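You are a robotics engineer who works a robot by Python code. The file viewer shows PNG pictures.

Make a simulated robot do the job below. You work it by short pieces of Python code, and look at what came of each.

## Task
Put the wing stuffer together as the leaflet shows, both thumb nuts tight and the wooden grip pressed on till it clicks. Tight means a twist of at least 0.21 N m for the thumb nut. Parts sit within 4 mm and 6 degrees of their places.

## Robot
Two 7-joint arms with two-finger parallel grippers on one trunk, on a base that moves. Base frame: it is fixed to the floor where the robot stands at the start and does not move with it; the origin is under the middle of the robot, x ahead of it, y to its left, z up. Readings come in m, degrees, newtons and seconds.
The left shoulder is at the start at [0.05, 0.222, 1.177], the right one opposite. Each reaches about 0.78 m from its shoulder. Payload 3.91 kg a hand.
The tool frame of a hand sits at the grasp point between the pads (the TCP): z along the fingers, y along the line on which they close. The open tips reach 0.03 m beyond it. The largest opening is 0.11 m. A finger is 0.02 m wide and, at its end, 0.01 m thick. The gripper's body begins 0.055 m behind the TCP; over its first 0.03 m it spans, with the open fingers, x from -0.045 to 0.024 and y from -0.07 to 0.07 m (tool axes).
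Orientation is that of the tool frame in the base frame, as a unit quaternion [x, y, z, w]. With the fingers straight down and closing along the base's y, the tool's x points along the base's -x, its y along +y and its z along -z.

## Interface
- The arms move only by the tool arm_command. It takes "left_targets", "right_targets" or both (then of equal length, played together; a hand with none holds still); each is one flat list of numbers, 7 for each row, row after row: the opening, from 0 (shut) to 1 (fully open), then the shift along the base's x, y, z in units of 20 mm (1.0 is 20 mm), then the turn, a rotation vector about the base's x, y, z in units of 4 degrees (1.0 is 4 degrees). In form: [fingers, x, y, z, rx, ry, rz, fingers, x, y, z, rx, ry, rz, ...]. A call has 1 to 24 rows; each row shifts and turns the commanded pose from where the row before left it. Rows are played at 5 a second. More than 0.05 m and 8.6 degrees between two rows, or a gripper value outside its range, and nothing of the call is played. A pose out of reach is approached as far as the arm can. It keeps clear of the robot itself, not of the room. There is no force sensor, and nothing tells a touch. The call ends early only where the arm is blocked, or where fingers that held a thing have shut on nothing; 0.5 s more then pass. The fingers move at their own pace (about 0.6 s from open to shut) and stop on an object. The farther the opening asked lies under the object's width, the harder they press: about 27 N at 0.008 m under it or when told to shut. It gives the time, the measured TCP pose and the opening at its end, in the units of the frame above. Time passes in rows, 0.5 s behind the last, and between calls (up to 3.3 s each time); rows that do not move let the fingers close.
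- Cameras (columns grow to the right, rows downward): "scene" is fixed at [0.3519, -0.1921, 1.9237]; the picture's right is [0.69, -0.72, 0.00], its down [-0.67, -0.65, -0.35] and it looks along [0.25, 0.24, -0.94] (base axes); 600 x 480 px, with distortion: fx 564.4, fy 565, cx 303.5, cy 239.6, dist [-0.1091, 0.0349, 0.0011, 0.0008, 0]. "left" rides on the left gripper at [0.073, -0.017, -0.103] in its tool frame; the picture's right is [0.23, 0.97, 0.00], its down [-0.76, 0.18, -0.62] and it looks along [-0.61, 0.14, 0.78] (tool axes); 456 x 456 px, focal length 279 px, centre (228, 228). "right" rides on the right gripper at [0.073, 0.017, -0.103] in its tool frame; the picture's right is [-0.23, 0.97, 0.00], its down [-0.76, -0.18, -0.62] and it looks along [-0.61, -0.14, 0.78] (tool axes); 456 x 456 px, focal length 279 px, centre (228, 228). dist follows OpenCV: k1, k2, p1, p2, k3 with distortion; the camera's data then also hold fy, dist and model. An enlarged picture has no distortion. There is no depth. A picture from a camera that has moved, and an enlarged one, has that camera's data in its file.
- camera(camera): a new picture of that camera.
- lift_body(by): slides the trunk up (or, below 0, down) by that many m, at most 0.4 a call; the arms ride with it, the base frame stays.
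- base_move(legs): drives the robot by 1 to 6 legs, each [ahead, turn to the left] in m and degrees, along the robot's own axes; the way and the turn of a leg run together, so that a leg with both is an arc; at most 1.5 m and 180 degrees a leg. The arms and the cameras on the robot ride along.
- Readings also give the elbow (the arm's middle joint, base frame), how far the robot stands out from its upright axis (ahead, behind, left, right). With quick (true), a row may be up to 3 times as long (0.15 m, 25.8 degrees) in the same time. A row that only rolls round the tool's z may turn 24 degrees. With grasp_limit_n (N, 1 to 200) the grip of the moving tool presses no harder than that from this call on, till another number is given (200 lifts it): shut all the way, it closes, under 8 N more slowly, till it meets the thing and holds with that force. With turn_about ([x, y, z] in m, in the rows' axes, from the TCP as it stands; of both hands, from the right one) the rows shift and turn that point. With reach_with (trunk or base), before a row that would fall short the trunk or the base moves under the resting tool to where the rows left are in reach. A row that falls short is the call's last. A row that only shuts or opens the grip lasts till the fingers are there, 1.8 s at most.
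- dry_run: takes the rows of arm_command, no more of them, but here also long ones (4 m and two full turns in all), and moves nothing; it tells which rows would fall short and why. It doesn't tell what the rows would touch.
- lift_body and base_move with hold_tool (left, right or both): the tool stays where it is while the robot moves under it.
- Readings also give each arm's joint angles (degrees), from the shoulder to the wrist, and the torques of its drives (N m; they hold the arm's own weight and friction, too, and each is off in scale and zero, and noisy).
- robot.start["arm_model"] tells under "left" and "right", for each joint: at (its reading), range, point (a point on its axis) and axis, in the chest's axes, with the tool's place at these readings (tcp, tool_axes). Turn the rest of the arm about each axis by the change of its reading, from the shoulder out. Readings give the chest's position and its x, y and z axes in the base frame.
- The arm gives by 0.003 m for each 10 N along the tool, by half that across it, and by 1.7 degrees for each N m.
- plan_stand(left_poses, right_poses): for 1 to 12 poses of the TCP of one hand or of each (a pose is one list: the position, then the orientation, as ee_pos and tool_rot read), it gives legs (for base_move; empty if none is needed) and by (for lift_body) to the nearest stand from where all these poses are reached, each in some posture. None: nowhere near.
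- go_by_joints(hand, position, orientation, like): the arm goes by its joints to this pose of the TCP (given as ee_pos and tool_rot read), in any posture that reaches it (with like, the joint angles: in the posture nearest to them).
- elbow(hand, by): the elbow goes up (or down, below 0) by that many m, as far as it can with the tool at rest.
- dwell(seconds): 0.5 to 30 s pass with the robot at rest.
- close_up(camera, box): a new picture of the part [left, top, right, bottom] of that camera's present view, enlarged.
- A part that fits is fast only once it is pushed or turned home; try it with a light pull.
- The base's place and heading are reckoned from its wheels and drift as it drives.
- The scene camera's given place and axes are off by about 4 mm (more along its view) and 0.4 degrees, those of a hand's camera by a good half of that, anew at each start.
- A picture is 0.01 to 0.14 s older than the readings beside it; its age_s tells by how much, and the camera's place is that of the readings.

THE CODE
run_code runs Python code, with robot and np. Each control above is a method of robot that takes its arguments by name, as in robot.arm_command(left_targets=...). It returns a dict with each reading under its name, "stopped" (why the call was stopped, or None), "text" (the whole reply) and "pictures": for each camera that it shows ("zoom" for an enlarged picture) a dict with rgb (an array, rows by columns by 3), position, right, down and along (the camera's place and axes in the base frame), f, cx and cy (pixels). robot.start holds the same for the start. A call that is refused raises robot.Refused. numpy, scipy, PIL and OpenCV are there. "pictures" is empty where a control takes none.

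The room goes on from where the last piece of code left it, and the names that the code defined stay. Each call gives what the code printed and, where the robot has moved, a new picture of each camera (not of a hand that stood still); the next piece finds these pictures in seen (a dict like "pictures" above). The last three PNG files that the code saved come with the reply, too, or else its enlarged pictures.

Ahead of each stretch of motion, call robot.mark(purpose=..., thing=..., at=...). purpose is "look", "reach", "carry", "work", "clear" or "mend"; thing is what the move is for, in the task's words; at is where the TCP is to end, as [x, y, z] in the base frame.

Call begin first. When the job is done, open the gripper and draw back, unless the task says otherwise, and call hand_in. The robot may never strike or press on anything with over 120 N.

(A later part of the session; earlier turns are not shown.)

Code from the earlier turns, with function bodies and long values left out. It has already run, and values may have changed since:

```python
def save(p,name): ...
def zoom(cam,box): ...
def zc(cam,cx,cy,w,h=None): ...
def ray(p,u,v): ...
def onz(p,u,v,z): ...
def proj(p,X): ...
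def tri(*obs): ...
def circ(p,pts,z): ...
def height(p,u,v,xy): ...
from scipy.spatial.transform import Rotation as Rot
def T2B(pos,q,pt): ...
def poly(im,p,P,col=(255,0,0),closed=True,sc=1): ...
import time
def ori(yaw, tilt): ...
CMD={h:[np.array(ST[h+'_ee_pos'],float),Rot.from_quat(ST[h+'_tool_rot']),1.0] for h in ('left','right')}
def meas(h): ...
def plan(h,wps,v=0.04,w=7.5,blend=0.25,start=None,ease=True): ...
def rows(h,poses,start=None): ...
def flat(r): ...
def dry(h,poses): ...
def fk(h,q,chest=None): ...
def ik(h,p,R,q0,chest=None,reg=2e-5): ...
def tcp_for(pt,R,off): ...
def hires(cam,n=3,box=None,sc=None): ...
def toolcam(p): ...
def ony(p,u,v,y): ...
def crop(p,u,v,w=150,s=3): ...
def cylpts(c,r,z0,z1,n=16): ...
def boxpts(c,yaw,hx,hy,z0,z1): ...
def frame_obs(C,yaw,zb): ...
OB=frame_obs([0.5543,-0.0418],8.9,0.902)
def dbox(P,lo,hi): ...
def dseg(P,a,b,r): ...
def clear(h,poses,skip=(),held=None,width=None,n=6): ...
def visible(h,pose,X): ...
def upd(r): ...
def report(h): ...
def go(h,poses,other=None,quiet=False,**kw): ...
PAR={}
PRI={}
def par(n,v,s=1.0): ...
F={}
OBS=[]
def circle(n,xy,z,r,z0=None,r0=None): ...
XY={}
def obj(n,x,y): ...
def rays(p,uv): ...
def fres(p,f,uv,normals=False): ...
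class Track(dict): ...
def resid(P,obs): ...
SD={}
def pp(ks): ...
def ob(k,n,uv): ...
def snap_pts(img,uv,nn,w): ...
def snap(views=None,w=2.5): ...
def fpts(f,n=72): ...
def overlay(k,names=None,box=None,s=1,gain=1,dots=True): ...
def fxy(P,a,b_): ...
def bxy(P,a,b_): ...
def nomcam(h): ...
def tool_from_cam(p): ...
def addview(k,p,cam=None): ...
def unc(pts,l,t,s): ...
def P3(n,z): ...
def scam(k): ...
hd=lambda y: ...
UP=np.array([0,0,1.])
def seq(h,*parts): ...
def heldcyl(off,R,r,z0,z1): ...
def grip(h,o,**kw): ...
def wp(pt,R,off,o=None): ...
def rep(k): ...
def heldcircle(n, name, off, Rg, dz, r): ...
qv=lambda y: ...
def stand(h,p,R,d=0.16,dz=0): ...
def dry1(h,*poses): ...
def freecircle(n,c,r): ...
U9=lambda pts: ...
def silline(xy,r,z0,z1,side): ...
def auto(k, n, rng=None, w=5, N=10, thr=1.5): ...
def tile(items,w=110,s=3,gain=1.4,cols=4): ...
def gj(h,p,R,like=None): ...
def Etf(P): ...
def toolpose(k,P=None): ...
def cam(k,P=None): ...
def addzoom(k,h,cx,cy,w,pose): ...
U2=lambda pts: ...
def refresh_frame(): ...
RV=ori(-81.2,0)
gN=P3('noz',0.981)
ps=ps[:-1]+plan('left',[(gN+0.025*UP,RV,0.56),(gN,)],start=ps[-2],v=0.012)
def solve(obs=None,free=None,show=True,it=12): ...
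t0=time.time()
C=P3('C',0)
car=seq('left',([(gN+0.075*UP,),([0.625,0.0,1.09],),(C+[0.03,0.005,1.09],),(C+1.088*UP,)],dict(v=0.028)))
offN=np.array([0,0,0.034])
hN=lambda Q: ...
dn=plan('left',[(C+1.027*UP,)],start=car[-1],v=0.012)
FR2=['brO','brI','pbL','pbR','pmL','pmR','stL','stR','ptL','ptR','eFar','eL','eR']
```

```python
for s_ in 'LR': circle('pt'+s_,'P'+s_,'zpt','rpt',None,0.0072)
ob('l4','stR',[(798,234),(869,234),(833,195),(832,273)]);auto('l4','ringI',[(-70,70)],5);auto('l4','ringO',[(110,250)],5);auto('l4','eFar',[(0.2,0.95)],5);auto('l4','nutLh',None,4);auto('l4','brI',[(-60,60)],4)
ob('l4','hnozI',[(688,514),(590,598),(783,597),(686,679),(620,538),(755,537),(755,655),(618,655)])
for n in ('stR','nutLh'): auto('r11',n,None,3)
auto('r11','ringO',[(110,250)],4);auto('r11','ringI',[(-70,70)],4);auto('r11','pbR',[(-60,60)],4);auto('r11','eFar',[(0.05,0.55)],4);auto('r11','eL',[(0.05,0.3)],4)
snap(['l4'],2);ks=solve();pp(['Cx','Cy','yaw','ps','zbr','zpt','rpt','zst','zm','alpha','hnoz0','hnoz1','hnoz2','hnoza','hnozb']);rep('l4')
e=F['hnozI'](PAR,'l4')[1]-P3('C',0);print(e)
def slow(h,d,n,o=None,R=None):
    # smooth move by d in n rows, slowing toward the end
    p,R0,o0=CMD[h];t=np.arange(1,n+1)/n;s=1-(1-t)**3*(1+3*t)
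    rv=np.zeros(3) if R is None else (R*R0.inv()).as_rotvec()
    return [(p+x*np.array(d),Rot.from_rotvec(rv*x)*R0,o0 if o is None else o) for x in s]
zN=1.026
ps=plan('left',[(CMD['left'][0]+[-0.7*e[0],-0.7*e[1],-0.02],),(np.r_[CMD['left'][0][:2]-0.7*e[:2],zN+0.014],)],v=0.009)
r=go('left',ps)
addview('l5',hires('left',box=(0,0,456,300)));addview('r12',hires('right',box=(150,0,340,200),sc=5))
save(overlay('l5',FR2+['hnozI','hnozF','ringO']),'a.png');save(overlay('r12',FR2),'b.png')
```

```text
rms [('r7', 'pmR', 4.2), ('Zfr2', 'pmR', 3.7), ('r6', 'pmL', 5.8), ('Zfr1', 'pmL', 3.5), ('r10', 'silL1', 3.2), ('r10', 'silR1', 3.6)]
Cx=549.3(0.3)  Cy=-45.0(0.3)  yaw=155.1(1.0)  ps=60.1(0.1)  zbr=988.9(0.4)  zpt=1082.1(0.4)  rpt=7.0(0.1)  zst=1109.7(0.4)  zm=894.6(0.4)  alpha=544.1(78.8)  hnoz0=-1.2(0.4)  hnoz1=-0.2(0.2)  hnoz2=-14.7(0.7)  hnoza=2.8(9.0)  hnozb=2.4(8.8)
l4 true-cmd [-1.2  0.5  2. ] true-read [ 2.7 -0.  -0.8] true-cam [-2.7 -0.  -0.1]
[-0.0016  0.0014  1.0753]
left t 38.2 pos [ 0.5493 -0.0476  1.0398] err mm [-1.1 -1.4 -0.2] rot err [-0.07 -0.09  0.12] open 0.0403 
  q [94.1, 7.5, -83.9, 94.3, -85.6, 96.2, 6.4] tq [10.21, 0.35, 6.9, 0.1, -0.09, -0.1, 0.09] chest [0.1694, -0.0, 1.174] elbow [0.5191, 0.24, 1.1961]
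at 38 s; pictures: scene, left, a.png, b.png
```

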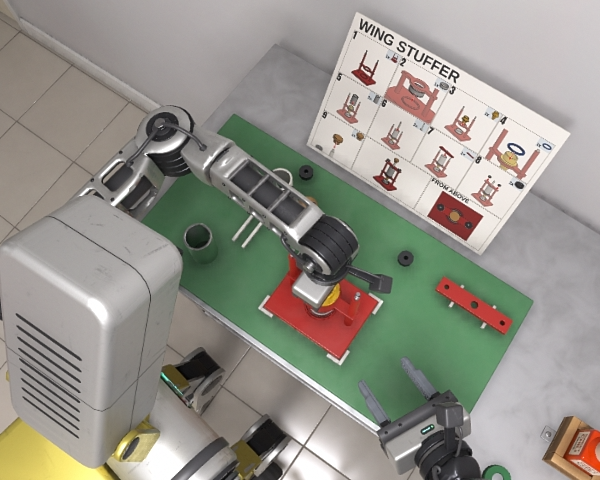

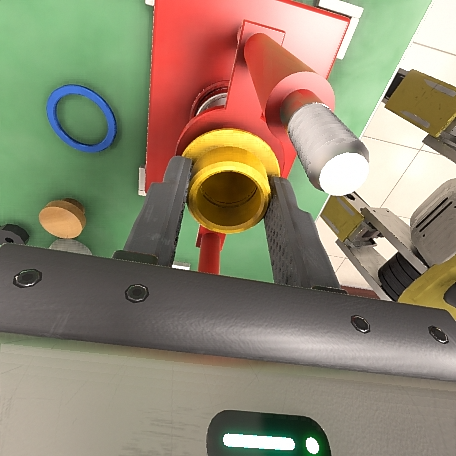

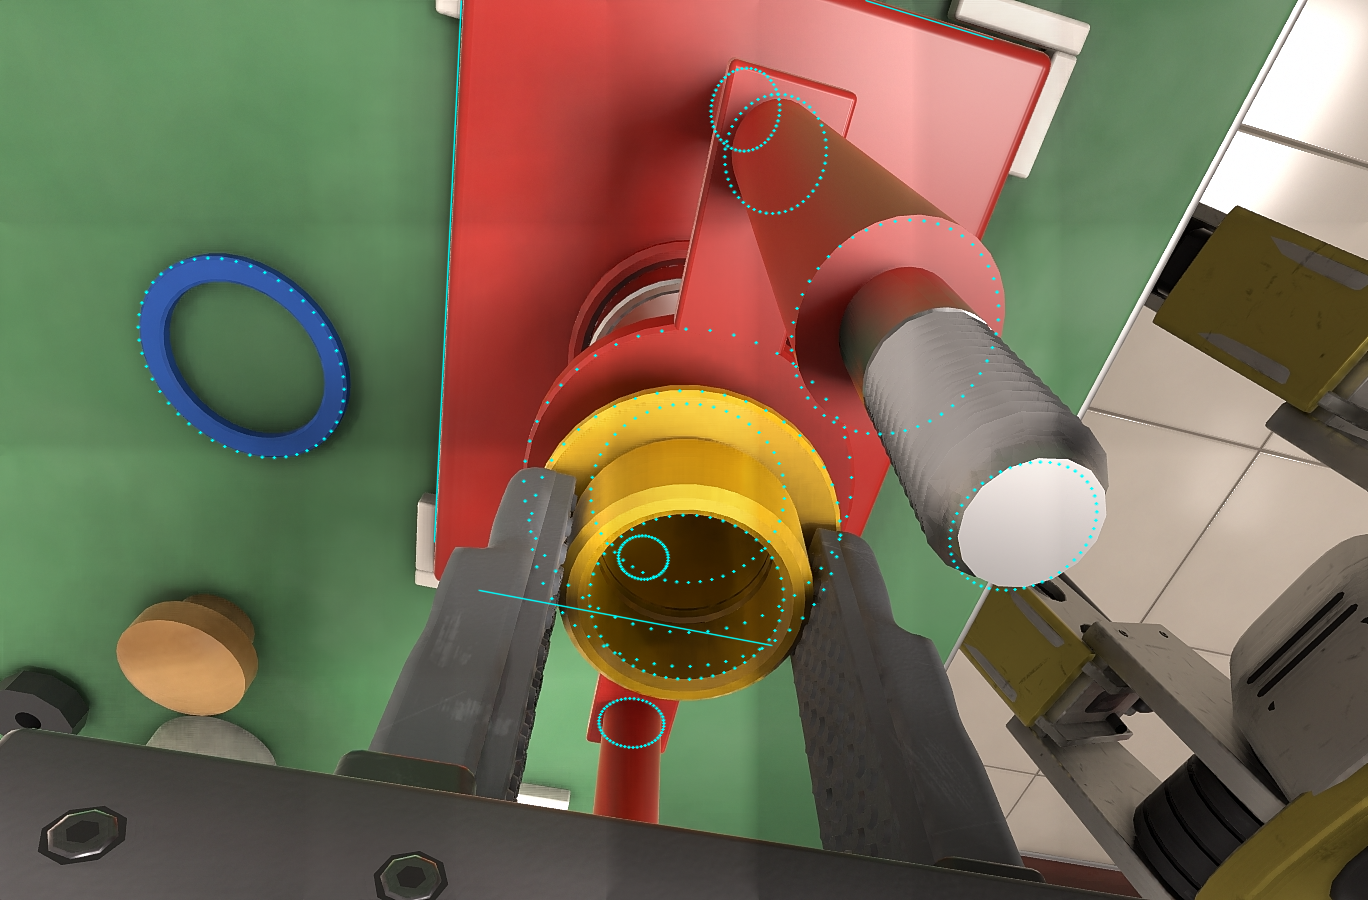

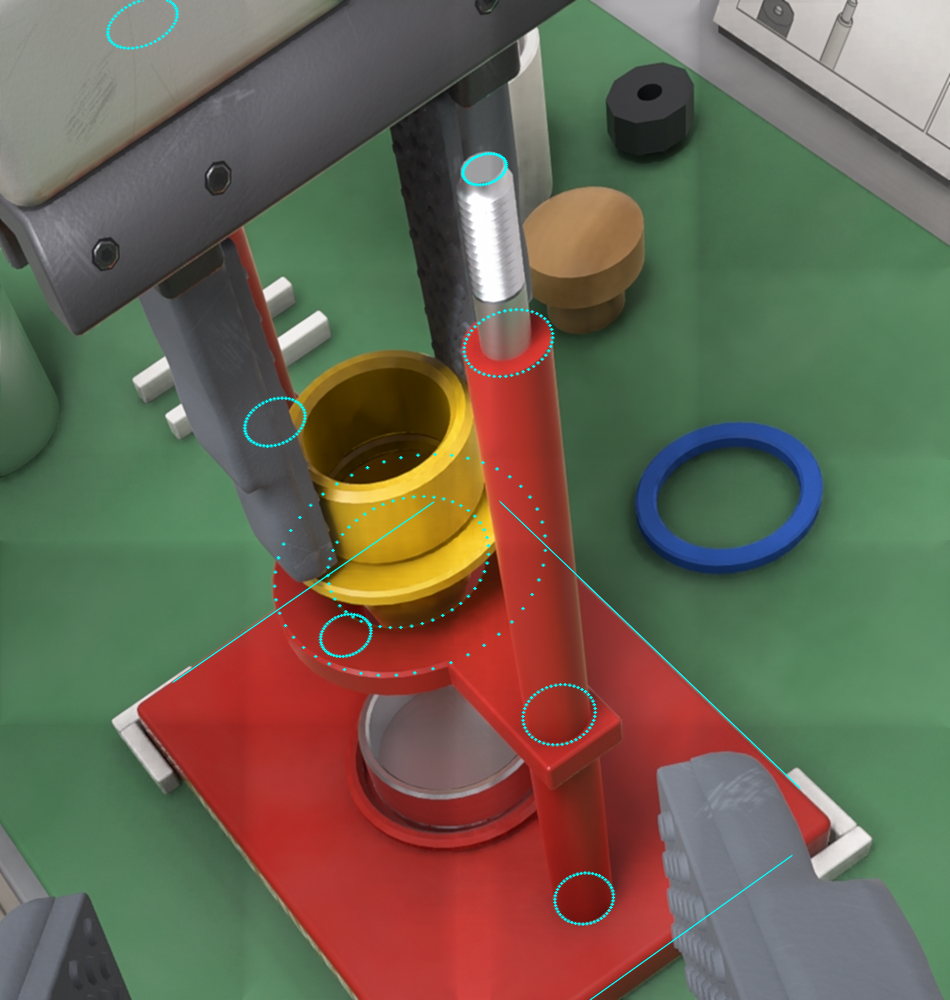

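```python
ob('l5','stR',[(958,535),(1106,505),(1050,458),(1015,587),(985,479),(1082,563)]);auto('l5','ringI',[(-70,70)],6);auto('l5','ringO',[(110,250)],6);auto('l5','eFar',[(0.2,0.95)],5);auto('l5','ptR',[(-90,30)],6);auto('l5','hnozI',None,3,12)
snap(['l5'],2);ks=solve();pp(['Cx','Cy','yaw','ps','zbr','zpt','rpt','zst','zm','alpha','hnoz0','hnoz1','hnoz2','hnoza','hnozb']);rep('l5')
e=F['hnozI'](PAR,'l5')[1]-P3('C',0);print(e)
assert np.linalg.norm(e[:2])<0.002
r=go('left',slow('left',[-e[0],-e[1],-0.0145],5))
addview('l6',hires('left',box=(0,0,456,300)));addzoom('r13','right',230,105,76,'r11')
save(overlay('l6',FR2+['hnozI','hnozF','ringO']),'a.png');save(overlay('r13',FR2,s=1.5),'b.png')
```

```text
rms [('r7', 'pmR', 4.3), ('Zfr2', 'pmR', 3.7), ('r6', 'pmL', 5.8), ('Zfr1', 'pmL', 3.5), ('r10', 'silL1', 3.2), ('r10', 'silR1', 3.6)]
Cx=549.3(0.3)  Cy=-45.1(0.3)  yaw=155.1(1.0)  ps=60.1(0.1)  zbr=988.9(0.4)  zpt=1082.0(0.4)  rpt=7.0(0.1)  zst=1109.8(0.4)  zm=894.5(0.4)  alpha=553.8(71.6)  hnoz0=-1.0(0.4)  hnoz1=-0.0(0.1)  hnoz2=-14.5(0.6)  hnoza=1.4(8.3)  hnozb=2.0(8.0)
l5 true-cmd [-0.2  0.4  0.3] true-read [0.9 1.8 0.5] true-cam [-0.5 -0.9 -0.6]
[0.0007 0.0003 1.0258]
left t 39.3 pos [ 0.5494 -0.0459  1.0263] err mm [-0.3  0.6  0.8] rot err [-0.07 -0.09  0.12] open 0.0403 
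  q [92.7, 7.7, -85.1, 94.9, -87.0, 94.9, 6.7] tq [10.27, -0.33, 6.74, -0.27, -0.08, -0.06, -0.01] chest [0.1695, -0.0, 1.174] elbow [0.5179, 0.2401, 1.19]
at 39 s; pictures: scene, left, a.png, b.png
```

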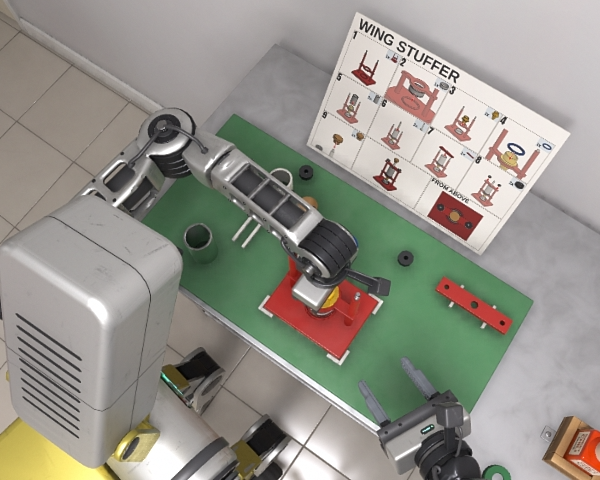

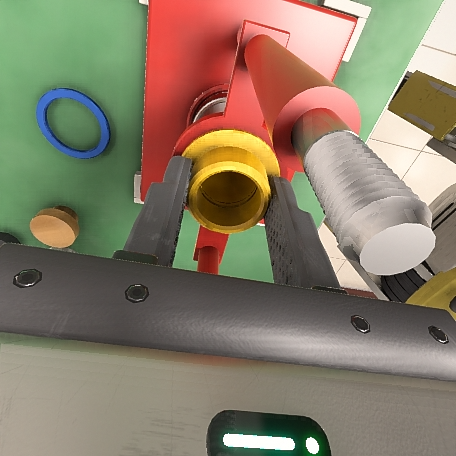

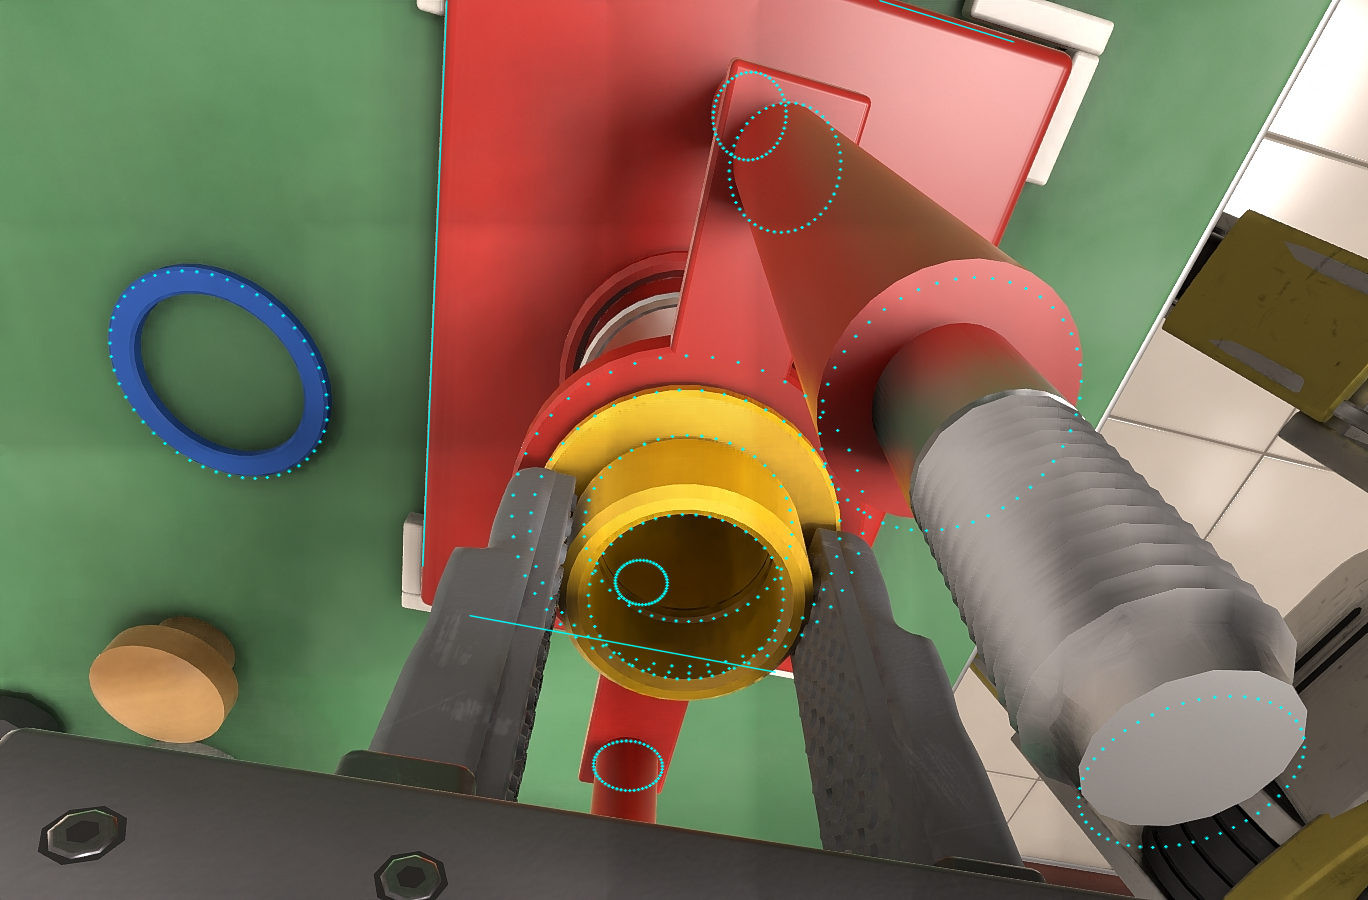

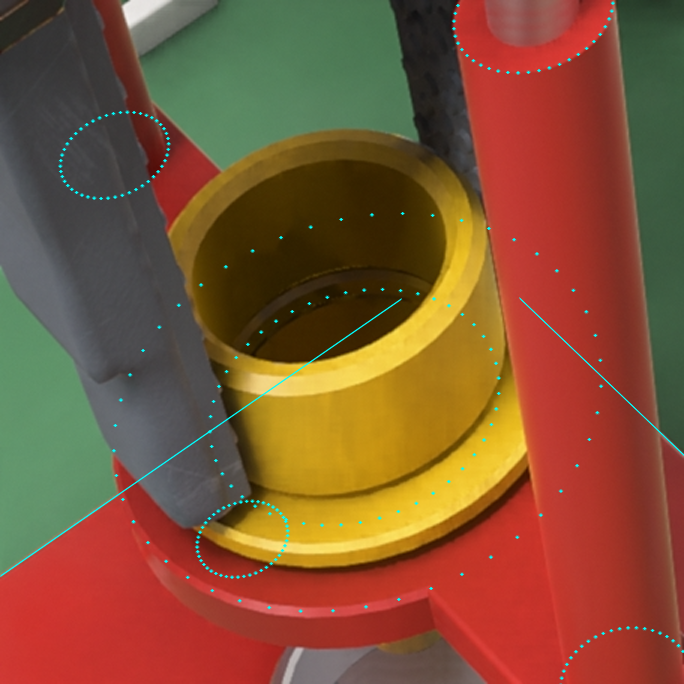

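```python
robot.mark(purpose='clear',thing='yellow nozzle',at=list(map(float,C+1.08*UP)))
r=grip('left',0.6,quiet=True)
gR=P3('ring',PAR['zm']+0.0302)
p0=CMD['left'][0]
up=plan('left',[(p0+0.05*UP,),(p0+[0.06,0.015,0.05],),(gR+0.07*UP,RV,0.66),(gR+0.035*UP,)],v=0.022)
up=up[:-1]+plan('left',[(gR+0.02*UP,)],start=up[-2],v=0.01)
print(len(up),clear('left',up,skip=['nozzle']));print(dry('left',up))
robot.mark(purpose='reach',thing='blue ring',at=list(map(float,gR)))
r=go('left',up)
addview('l7',hires('left',box=(0,0,456,300)));addzoom('r14','right',230,105,76,'r11');addview('Zu',zc('scene',322,290,90),'scene')
freecircle('nS',P3('C',1.011),'rnozI')
save(overlay('l7',FR2+['ringO','ringI','nutLh','grpT','nS']),'a.png');save(overlay('r14',['nS'],s=1.5),'b.png');save(overlay('Zu',['nS'],s=1),'c.png')
```

```text
16 [((0.0092, 15), ('plate', 'finger')), ((0.0113, 1), ('postL', 'bump')), ((0.016, 0), ('bridge', 'finger')), ((0.0212, 6), ('postL', 'body')), ((0.022, 15), ('bridge', 'body')), ((0.0256, 0), ('postR', 'cam'))]
every row is in reach
left t 43.5 pos [0.6646 0.0034 0.9443] err mm [-0.8 -0.3 -0.4] rot err [ 0.1  -0.24 -0.04] open 0.0716 
  q [85.1, 9.6, -90.2, 72.5, -94.6, 87.7, -17.9] tq [11.68, -0.63, 6.2, 0.15, -0.09, -0.12, -0.01] chest [0.1694, -0.0, 1.174] elbow [0.519, 0.2485, 1.1492]
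at 44 s; pictures: scene, left, a.png, b.png, c.png
```

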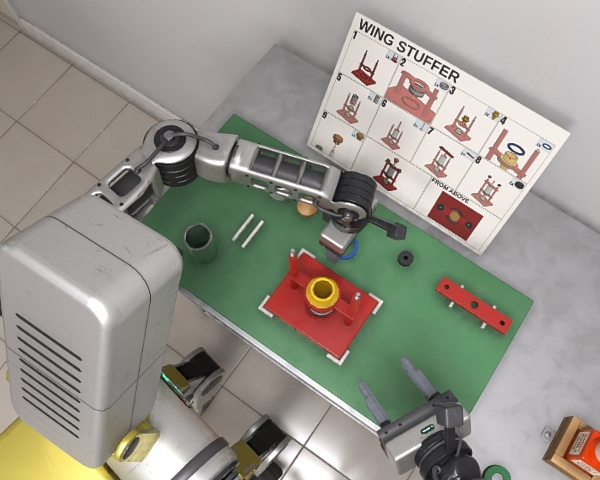

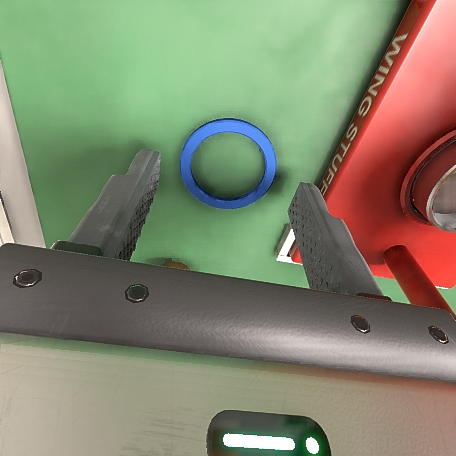

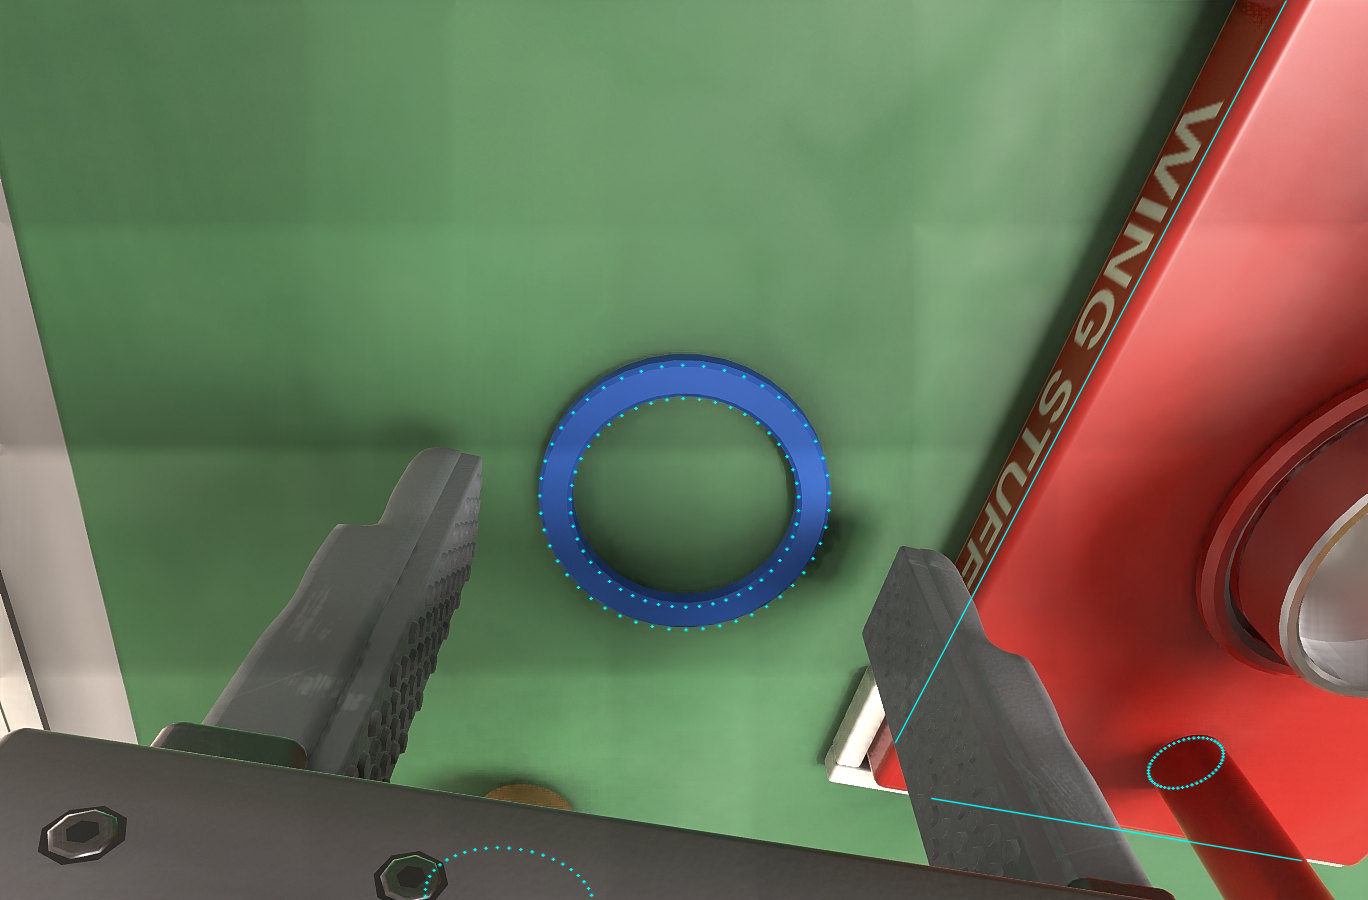

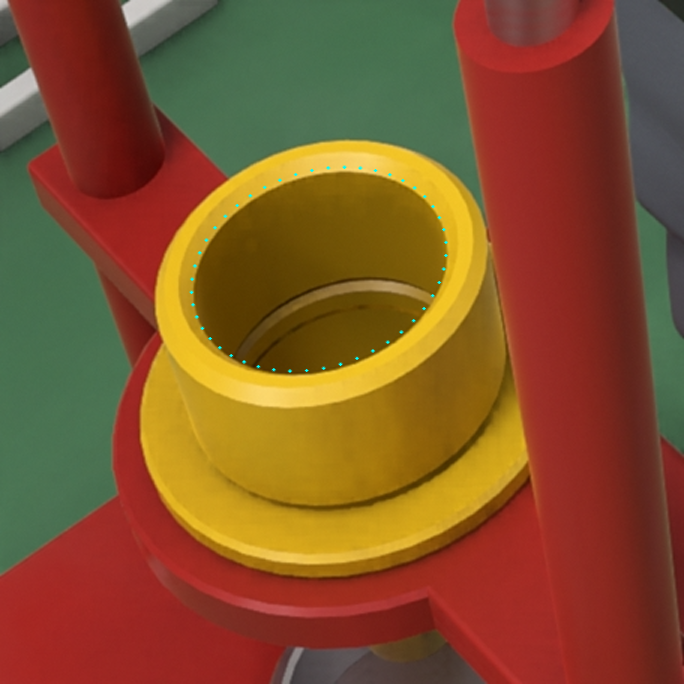

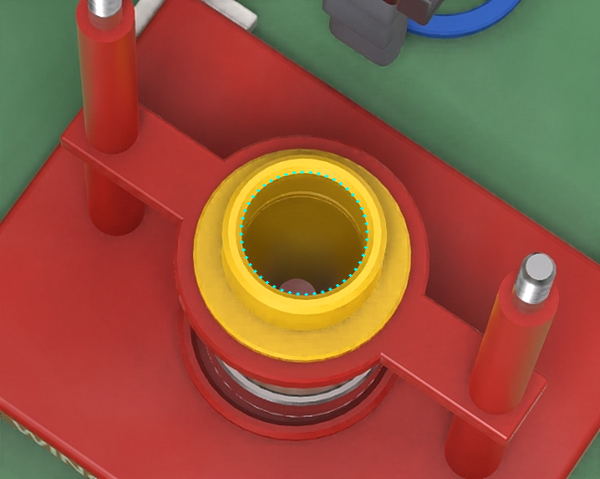

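```python
auto('r14','nS',None,5,14);auto('Zu','nS',None,3,14);auto('l7','ringO',[(110,250)],6);auto('l7','ringI',[(-70,70)],6);auto('l7','ringOb',[(-60,60)],5);auto('l7','pbL',[(-60,60)],5);auto('l7','eL',[(0.05,0.35)],5)
ks=solve();pp(['Cx','Cy','zm','zring','ringx','ringy','alpha']+[k for k in ks if k.startswith('nS')]);rep('l7')
a,R=toolpose('l7');gR=P3('ring',PAR['zm']+0.0300);d=gR-a;print(d)
r=go('left',slow('left',d,6))
addview('l8',hires('left',box=(0,0,456,300)));save(overlay('l8',FR2+['ringO','ringI','nutLh','grpT']),'a.png')
addzoom('r15','right',297,95,76,'r11');save(overlay('r15',['ringO'],s=2),'b.png')
```

```text
rms [('r7', 'pmR', 4.3), ('Zfr2', 'pmR', 3.7), ('r6', 'pmL', 5.9), ('Zfr1', 'pmL', 3.5), ('r10', 'silL1', 3.2), ('r10', 'silR1', 3.6), ('l7', 'eL', 2.6)]
Cx=549.3(0.2)  Cy=-45.1(0.3)  zm=894.5(0.4)  zring=898.4(0.4)  ringx=665.4(0.3)  ringy=3.8(0.3)  alpha=546.5(70.0)  nS_0=549.3(0.3)  nS_1=-45.2(0.3)  nS_2=1010.4(0.4)  nS_a=-3.9(10.6)  nS_b=0.5(13.8)
l7 true-cmd [-0.2 -0.7  0. ] true-read [ 0.5 -0.4  0.5] true-cam [-0.3  0.3  0.7]
[ 0.0002  0.0008 -0.0203]
left t 44.9 pos [0.6646 0.0036 0.9255] err mm [-1.  -1.   1.1] rot err [ 0.1  -0.24 -0.04] open 0.0716 
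  q [83.3, 9.5, -91.3, 71.7, -95.8, 85.8, -18.4] tq [11.84, -0.78, 6.15, 0.25, -0.11, -0.07, 0.02] chest [0.1694, 0.0001, 1.174] elbow [0.5159, 0.2496, 1.1378]
at 45 s; pictures: scene, left, a.png, b.png
```

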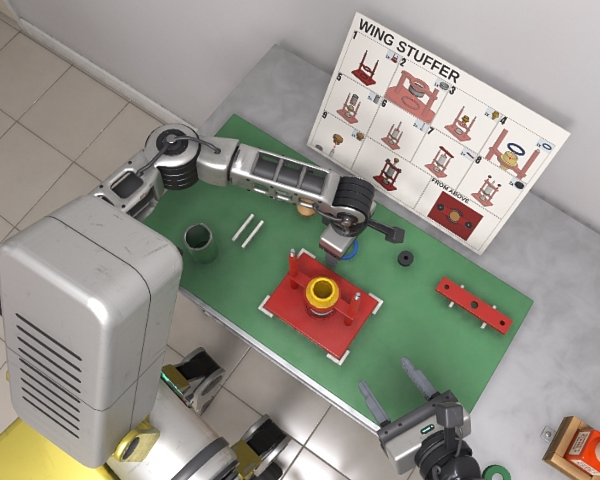

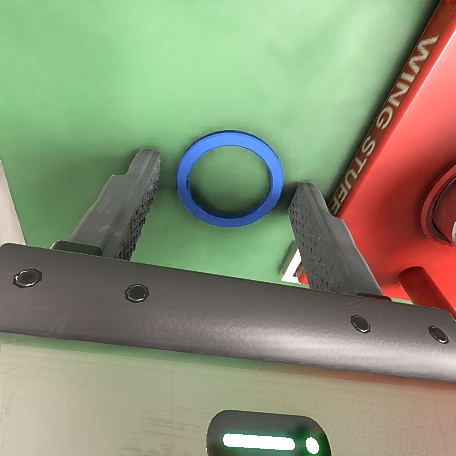

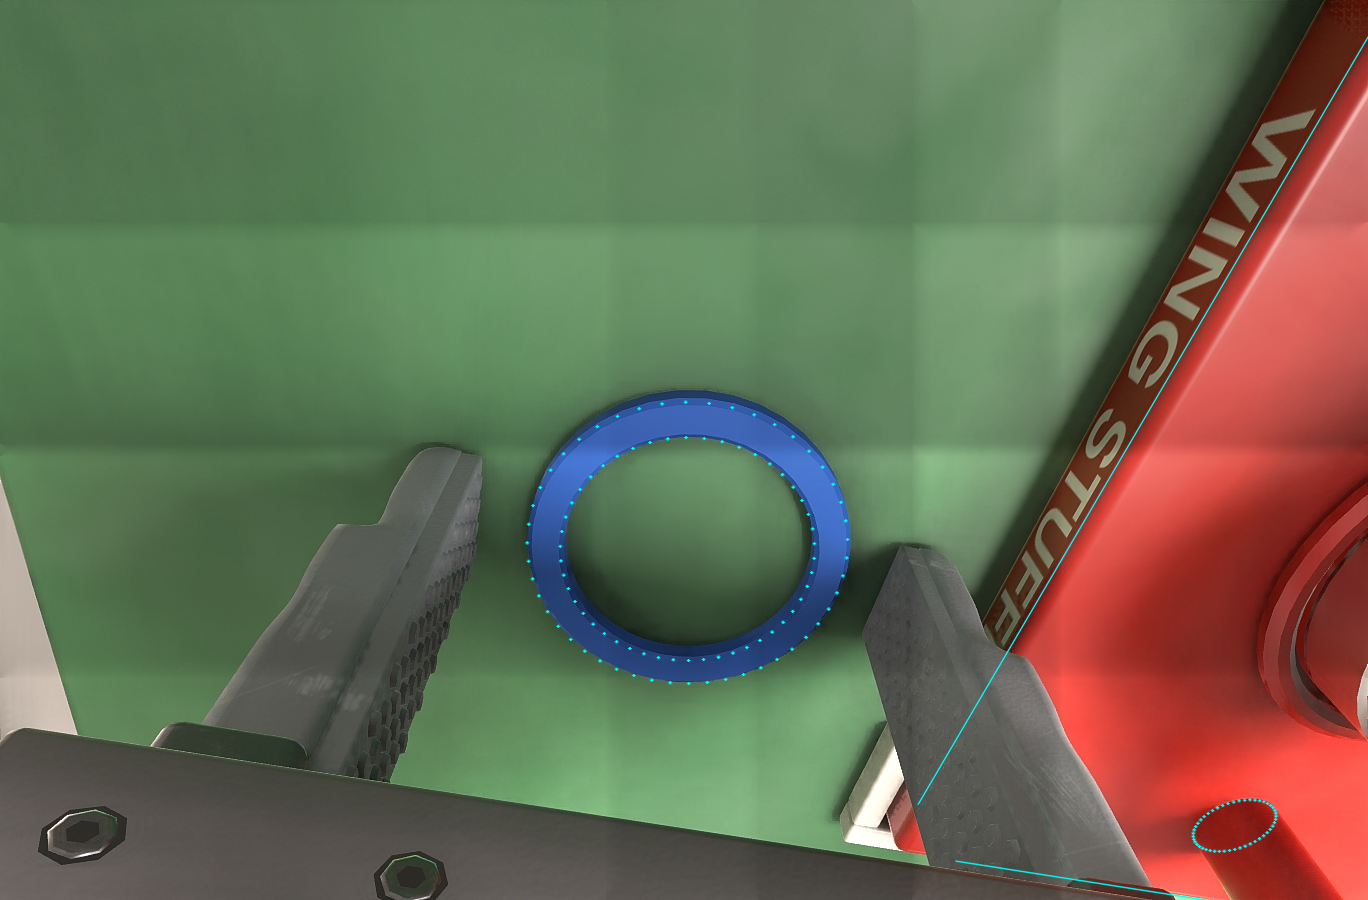

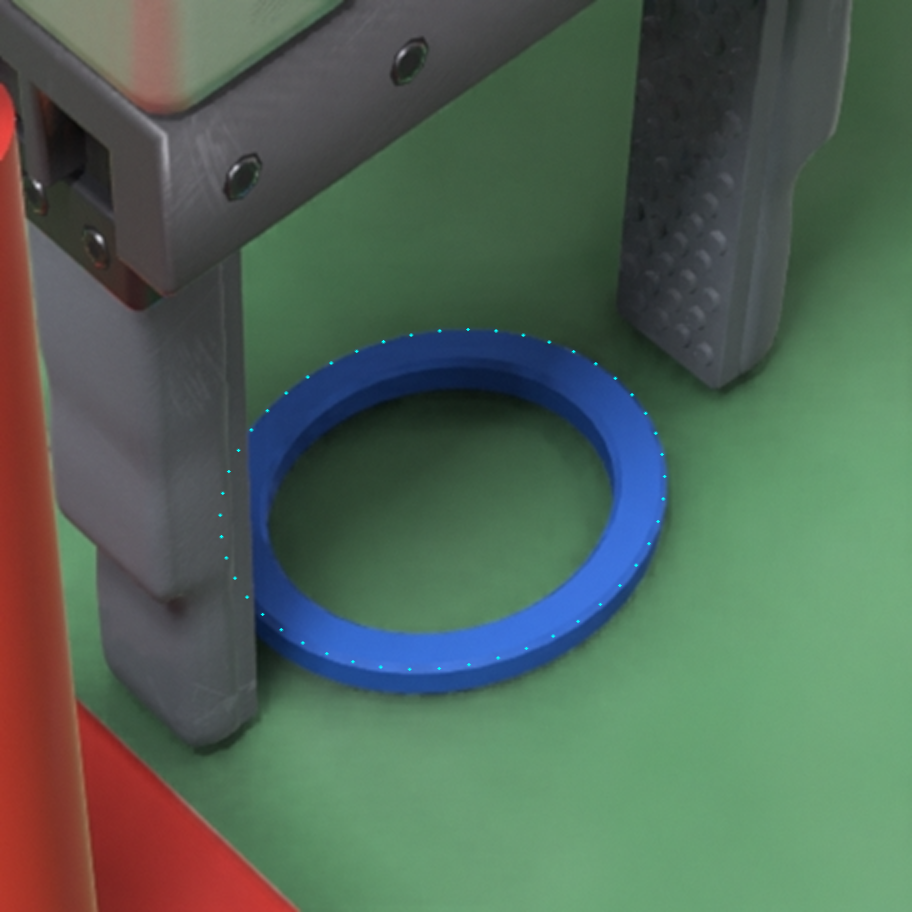

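```python
auto('l8','ringO',[(110,250)],4);auto('l8','ringI',[(-70,70)],4);auto('l8','ringOb',[(-60,60)],4);auto('l8','pbL',[(-60,60)],5)
def other(n,pose):
    F[n+'@'+pose]=lambda P,k,f=F[n]:f(P,pose);return n+'@'+pose
ob('r15',other('tA','l8'),U2([(716,389)]));ob('r15',other('tB','l8'),U2([(618,305)]));ob('r15',other('sD','l8'),U2([(243,177)]));ob('r15',other('sC','l8'),U2([(409,61)]))
ks=solve();rep('l8');pp(['zm','tipz']);a,R=toolpose('l8');gap=a[2]-PAR['tipz']-PAR['zm'];print('gap',gap)
dz=-np.clip(gap-0.0007,0,0.002)
p0=CMD['left'][0]+dz*UP
r=go('left',[(p0,RV,0.58),(p0,RV,0.0)])
addview('l9',hires('left',box=(0,0,456,300)));save(overlay('l9',FR2+['ringO','ringI'],(400,300,1000,750),1.5),'a.png')
addzoom('r16','right',297,95,76,'r11');save(overlay('r16',['ringO'],s=2),'b.png')
```

```text
rms [('r7', 'pmR', 4.4), ('Zfr2', 'pmR', 3.7), ('r6', 'pmL', 5.9), ('Zfr1', 'pmL', 3.5), ('r10', 'silL1', 3.2), ('r10', 'silR1', 3.6), ('l7', 'eL', 2.6)]
l8 true-cmd [-0.  -0.6  0.5] true-read [ 0.9  0.4 -0.6] true-cam [-0.3 -0.4  1.2]
zm=894.4(0.4)  tipz=29.0(0.3)
gap 0.0014285138651931595
left t 46.2 pos [0.6654 0.0048 0.9247] err mm [-0.2  0.2  1. ] rot err [ 0.1  -0.24 -0.04] open 0.0545 
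  q [83.3, 9.5, -91.3, 71.5, -95.8, 85.8, -18.5] tq [11.85, -0.55, 6.42, 0.32, -0.02, 0.0, 0.0] chest [0.1694, 0.0001, 1.174] elbow [0.5158, 0.2492, 1.1358]
at 46 s; pictures: scene, left, a.png, b.png
```

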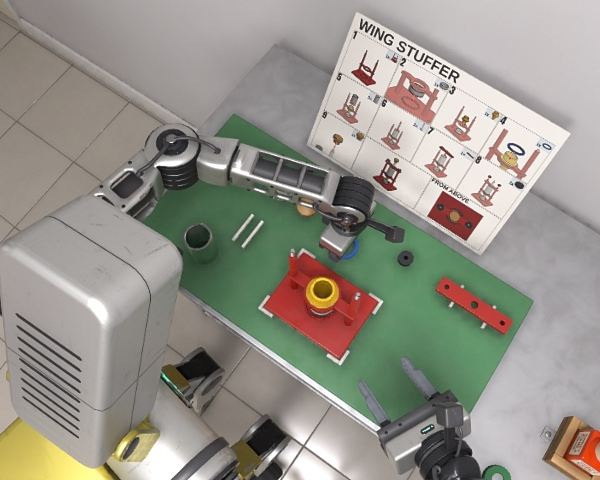

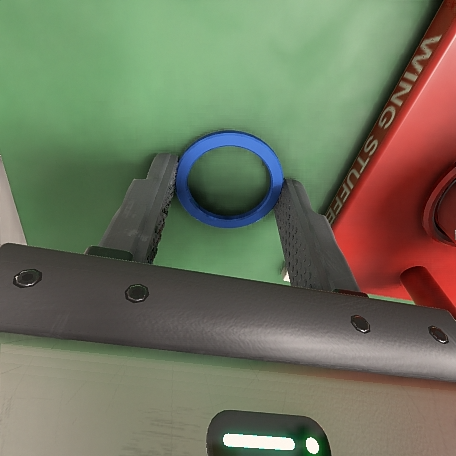

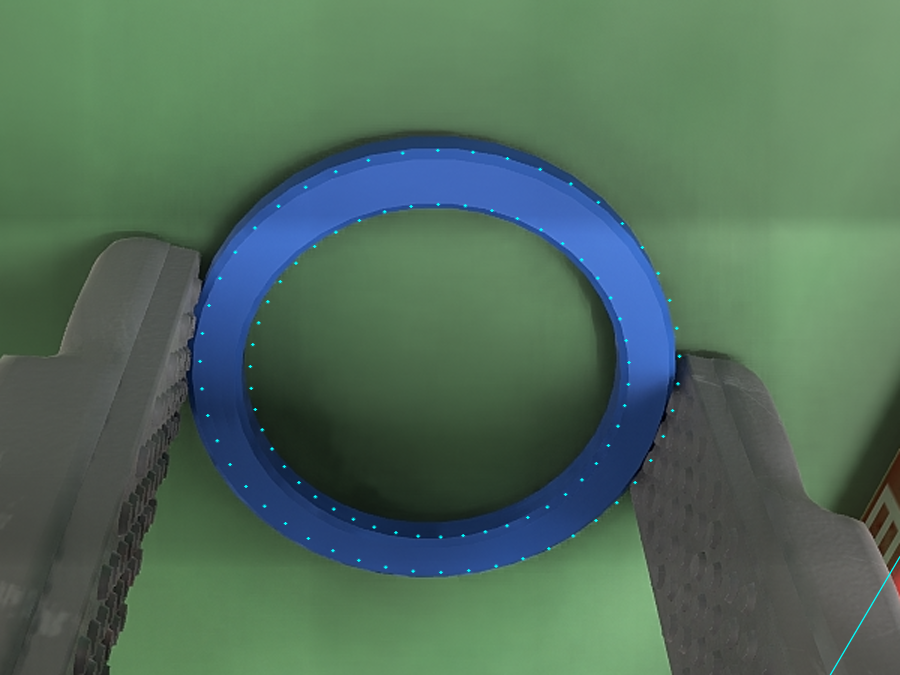

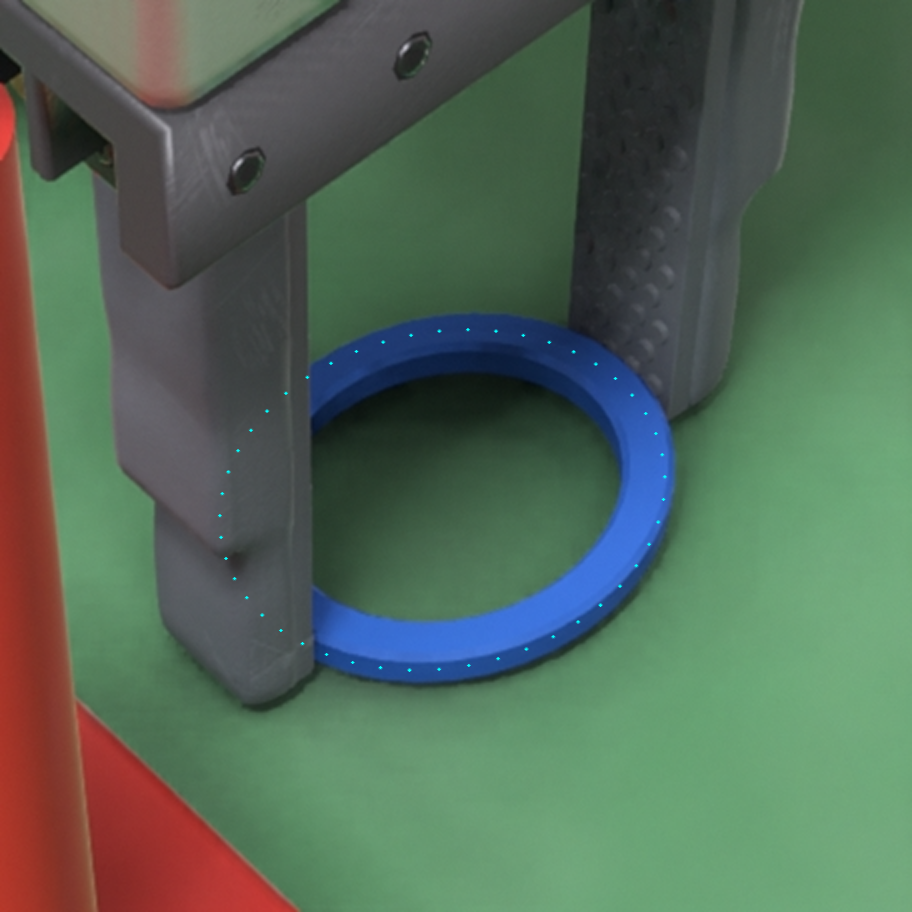

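```python
def splan(h,wps,v=0.03,w=7,start=None,r0=(0.3,0.7),r1=(0.7,0.4,0.15)):
    fine=plan(h,wps,v=v/20,w=w/20,start=start,ease=False);L=len(fine)/20
    n=max(0,int(np.ceil(L-sum(r0)-sum(r1))));wt=np.r_[r0,np.ones(n),r1];s=np.cumsum(wt)/wt.sum()*len(fine)
    return [fine[int(np.clip(round(x),1,len(fine)))-1] for x in s]
N=np.array([PAR['nS_0'],PAR['nS_1'],0]);OB['nozzle']=np.vstack([cylpts(N,0.021,0.993,1.012,32),cylpts(N,0.028,0.989,0.993,32)])
p0=CMD['left'][0]
car=splan('left',[(p0+[0,0,0.10],),(N+[0.06,0.015,1.075],),(N+1.075*UP,),(N+1.052*UP,)],v=0.025)
hR=heldcyl(np.array([0,0,0.03]),RV,0.028,0,0.005)
print(len(car),clear('left',car,held=hR,width=0.055));print(dry('left',car))
robot.mark(purpose='carry',thing='blue ring',at=list(map(float,N+1.024*UP)))
r=go('left',car)
heldcircle('hrO','hr',[0,0,0.026],ori(0,0),0.0,'rringO');heldcircle('hrI','hr',None,ori(0,0),0.0,'rringI');heldcircle('hrOb','hr',None,ori(0,0),lambda P:P['zm']-P['zring'],'rringO')
PRI['hra']=(0,0.03);PRI['hrb']=(0,0.06)
addview('l10',hires('left',box=(0,0,456,300)));save(overlay('l10',FR2+['hrO','hrI','nS']),'a.png')
addzoom('r17','right',228,90,76,'r11');save(overlay('r17',[other('hrO','l10'),other('hrI','l10'),'nS'],s=2),'b.png')
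```

```text
14 [((0.01, 12), ('postL', 'bump')), ((0.01, 13), ('nozzle', 'held')), ((0.0119, 13), ('nozzle', 'finger')), ((0.0122, 0), ('plate', 'finger')), ((0.0203, 0), ('bridge', 'body')), ((0.0217, 7), ('postL', 'body'))]
every row is in reach
left t 49.4 pos [ 0.5478 -0.0455  1.0529] err mm [-1.4 -0.3  0.9] rot err [ 0.1  -0.24 -0.04] open 0.0545 
  q [95.3, 7.2, -82.9, 94.0, -84.4, 97.6, 6.6] tq [10.02, -0.22, 6.58, -0.32, -0.06, -0.04, 0.01] chest [0.1694, 0.0001, 1.174] elbow [0.5153, 0.2397, 1.2036]
at 49 s; pictures: scene, left, a.png, b.png
```

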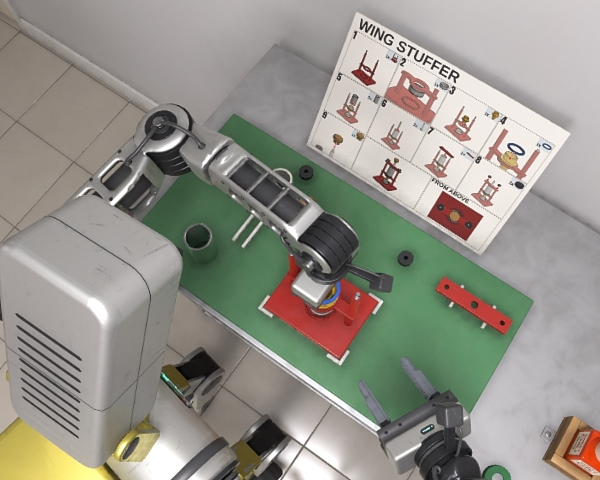

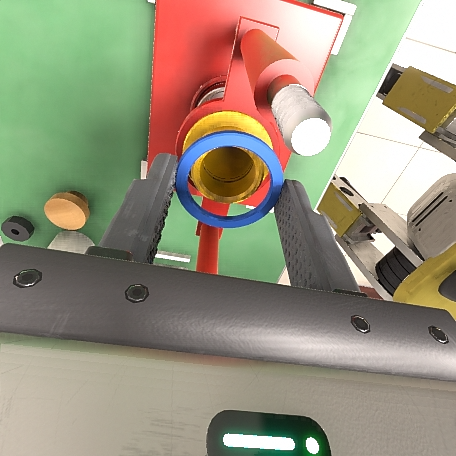

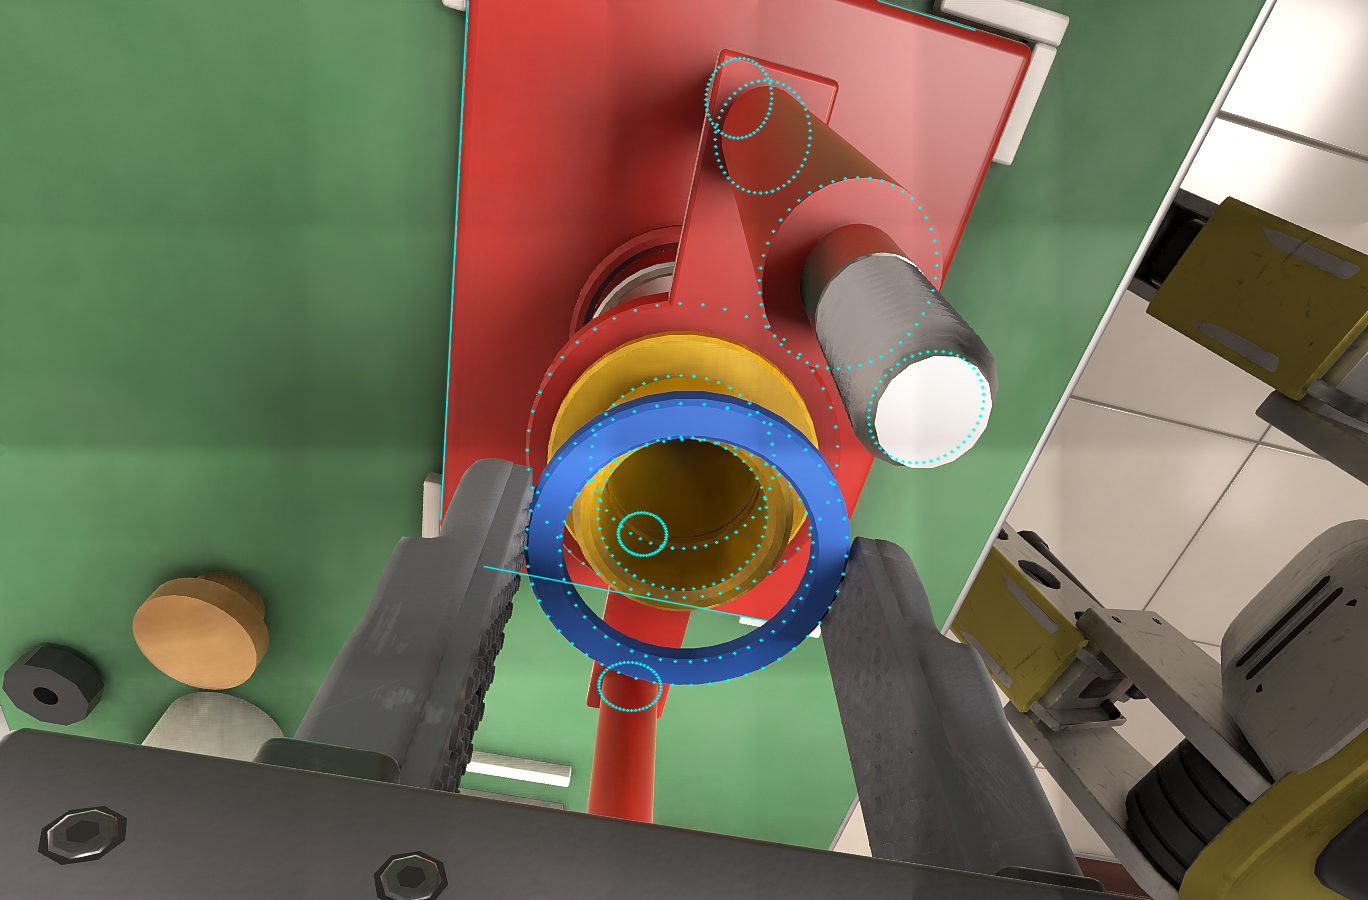

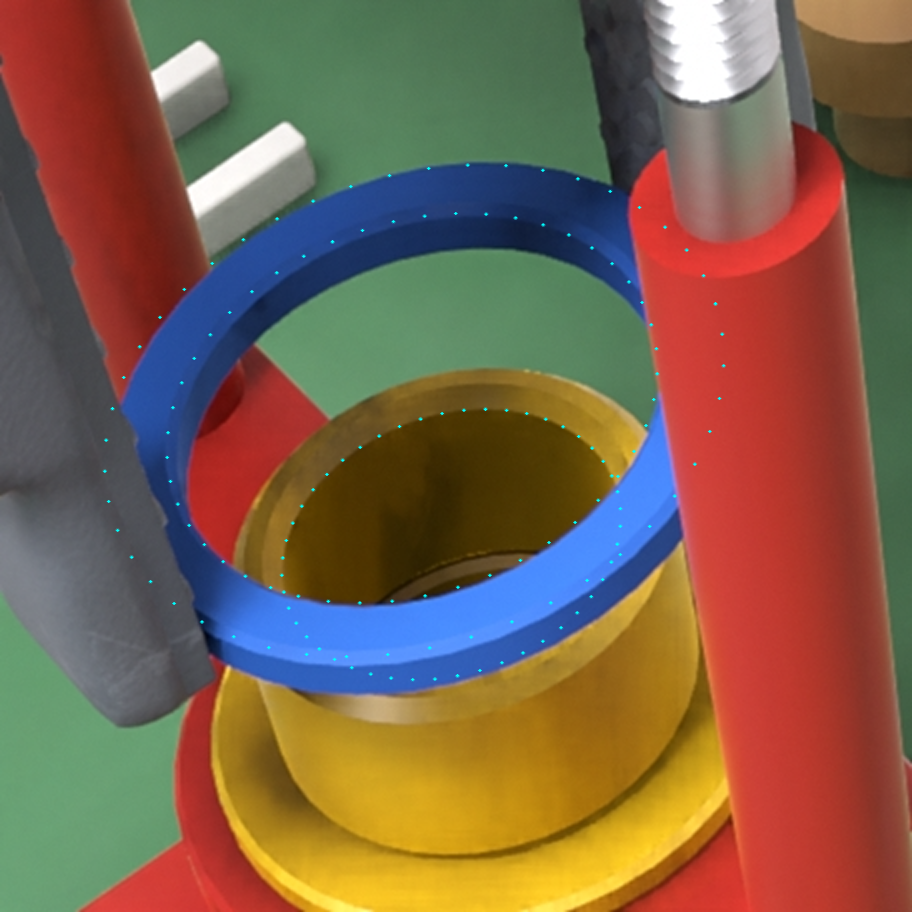

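```python
auto('l10','stR',None,9,14);auto('l10','ptR',[(-90,30)],6);auto('l10','eFar',[(0.2,0.95)],5);auto('l10','nutLh',None,5);auto('l10','nS',[(100,260)],4)
auto('l10','hrO',[(120,240)],4);auto('l10','hrI',[(-70,70)],4);auto('l10','hrOb',[(-55,55)],4)
auto('r17','hrO@l10',[(150,235)],4);auto('r17','hrI@l10',[(-70,50)],4)
ks=solve();pp(['hr0','hr1','hr2','hra','hrb','nS_0','nS_1']);rep('l10')
N=np.array([PAR['nS_0'],PAR['nS_1'],0]);e=F['hrOb'](PAR,'l10')[1]-N;print(e)
assert np.linalg.norm(e[:2])<0.0025
p0=CMD['left'][0];p1=p0-[e[0],e[1],0.006];p2=p0-[e[0],e[1],e[2]-0.9935]
r=go('left',splan('left',[(p1,),(p2,)],v=0.006,r0=(0.5,),r1=(0.6,0.25)))
addview('l11',hires('left',box=(0,0,456,300)));save(overlay('l11',FR2+['hrO','hrI','nS'],(400,250,1000,750),1.5),'a.png')
addzoom('r18','right',230,105,76,'r11');save(overlay('r18',['nS'],s=2),'b.png')
```

```text
rms [('r7', 'pmR', 4.4), ('Zfr2', 'pmR', 3.7), ('r6', 'pmL', 5.9), ('Zfr1', 'pmL', 3.5), ('r10', 'silL1', 3.2), ('r10', 'silR1', 3.6), ('l7', 'ringOb', 2.5), ('l7', 'eL', 2.6), ('l8', 'ringOb', 2.3)]
hr0=0.7(0.2)  hr1=0.1(0.1)  hr2=-25.4(0.4)  hra=14.5(4.8)  hrb=-0.6(4.1)  nS_0=549.3(0.2)  nS_1=-45.2(0.3)
l10 true-cmd [-0.6 -0.6  0.3] true-read [ 0.9 -0.3 -0.6] true-cam [-0.5  0.5 -0.5]
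[-0.0002 -0.0011  1.0233]
left t 51.1 pos [ 0.5485 -0.0436  1.0218] err mm [-1.   0.5 -0.4] rot err [ 0.1  -0.24 -0.04] open 0.0545 
  q [92.4, 7.9, -85.5, 95.3, -87.4, 94.9, 6.7] tq [10.19, 0.24, 6.78, -0.34, 0.06, -0.04, 0.01] chest [0.1694, 0.0001, 1.174] elbow [0.5198, 0.245, 1.1856]
at 51 s; pictures: scene, left, a.png, b.png
```

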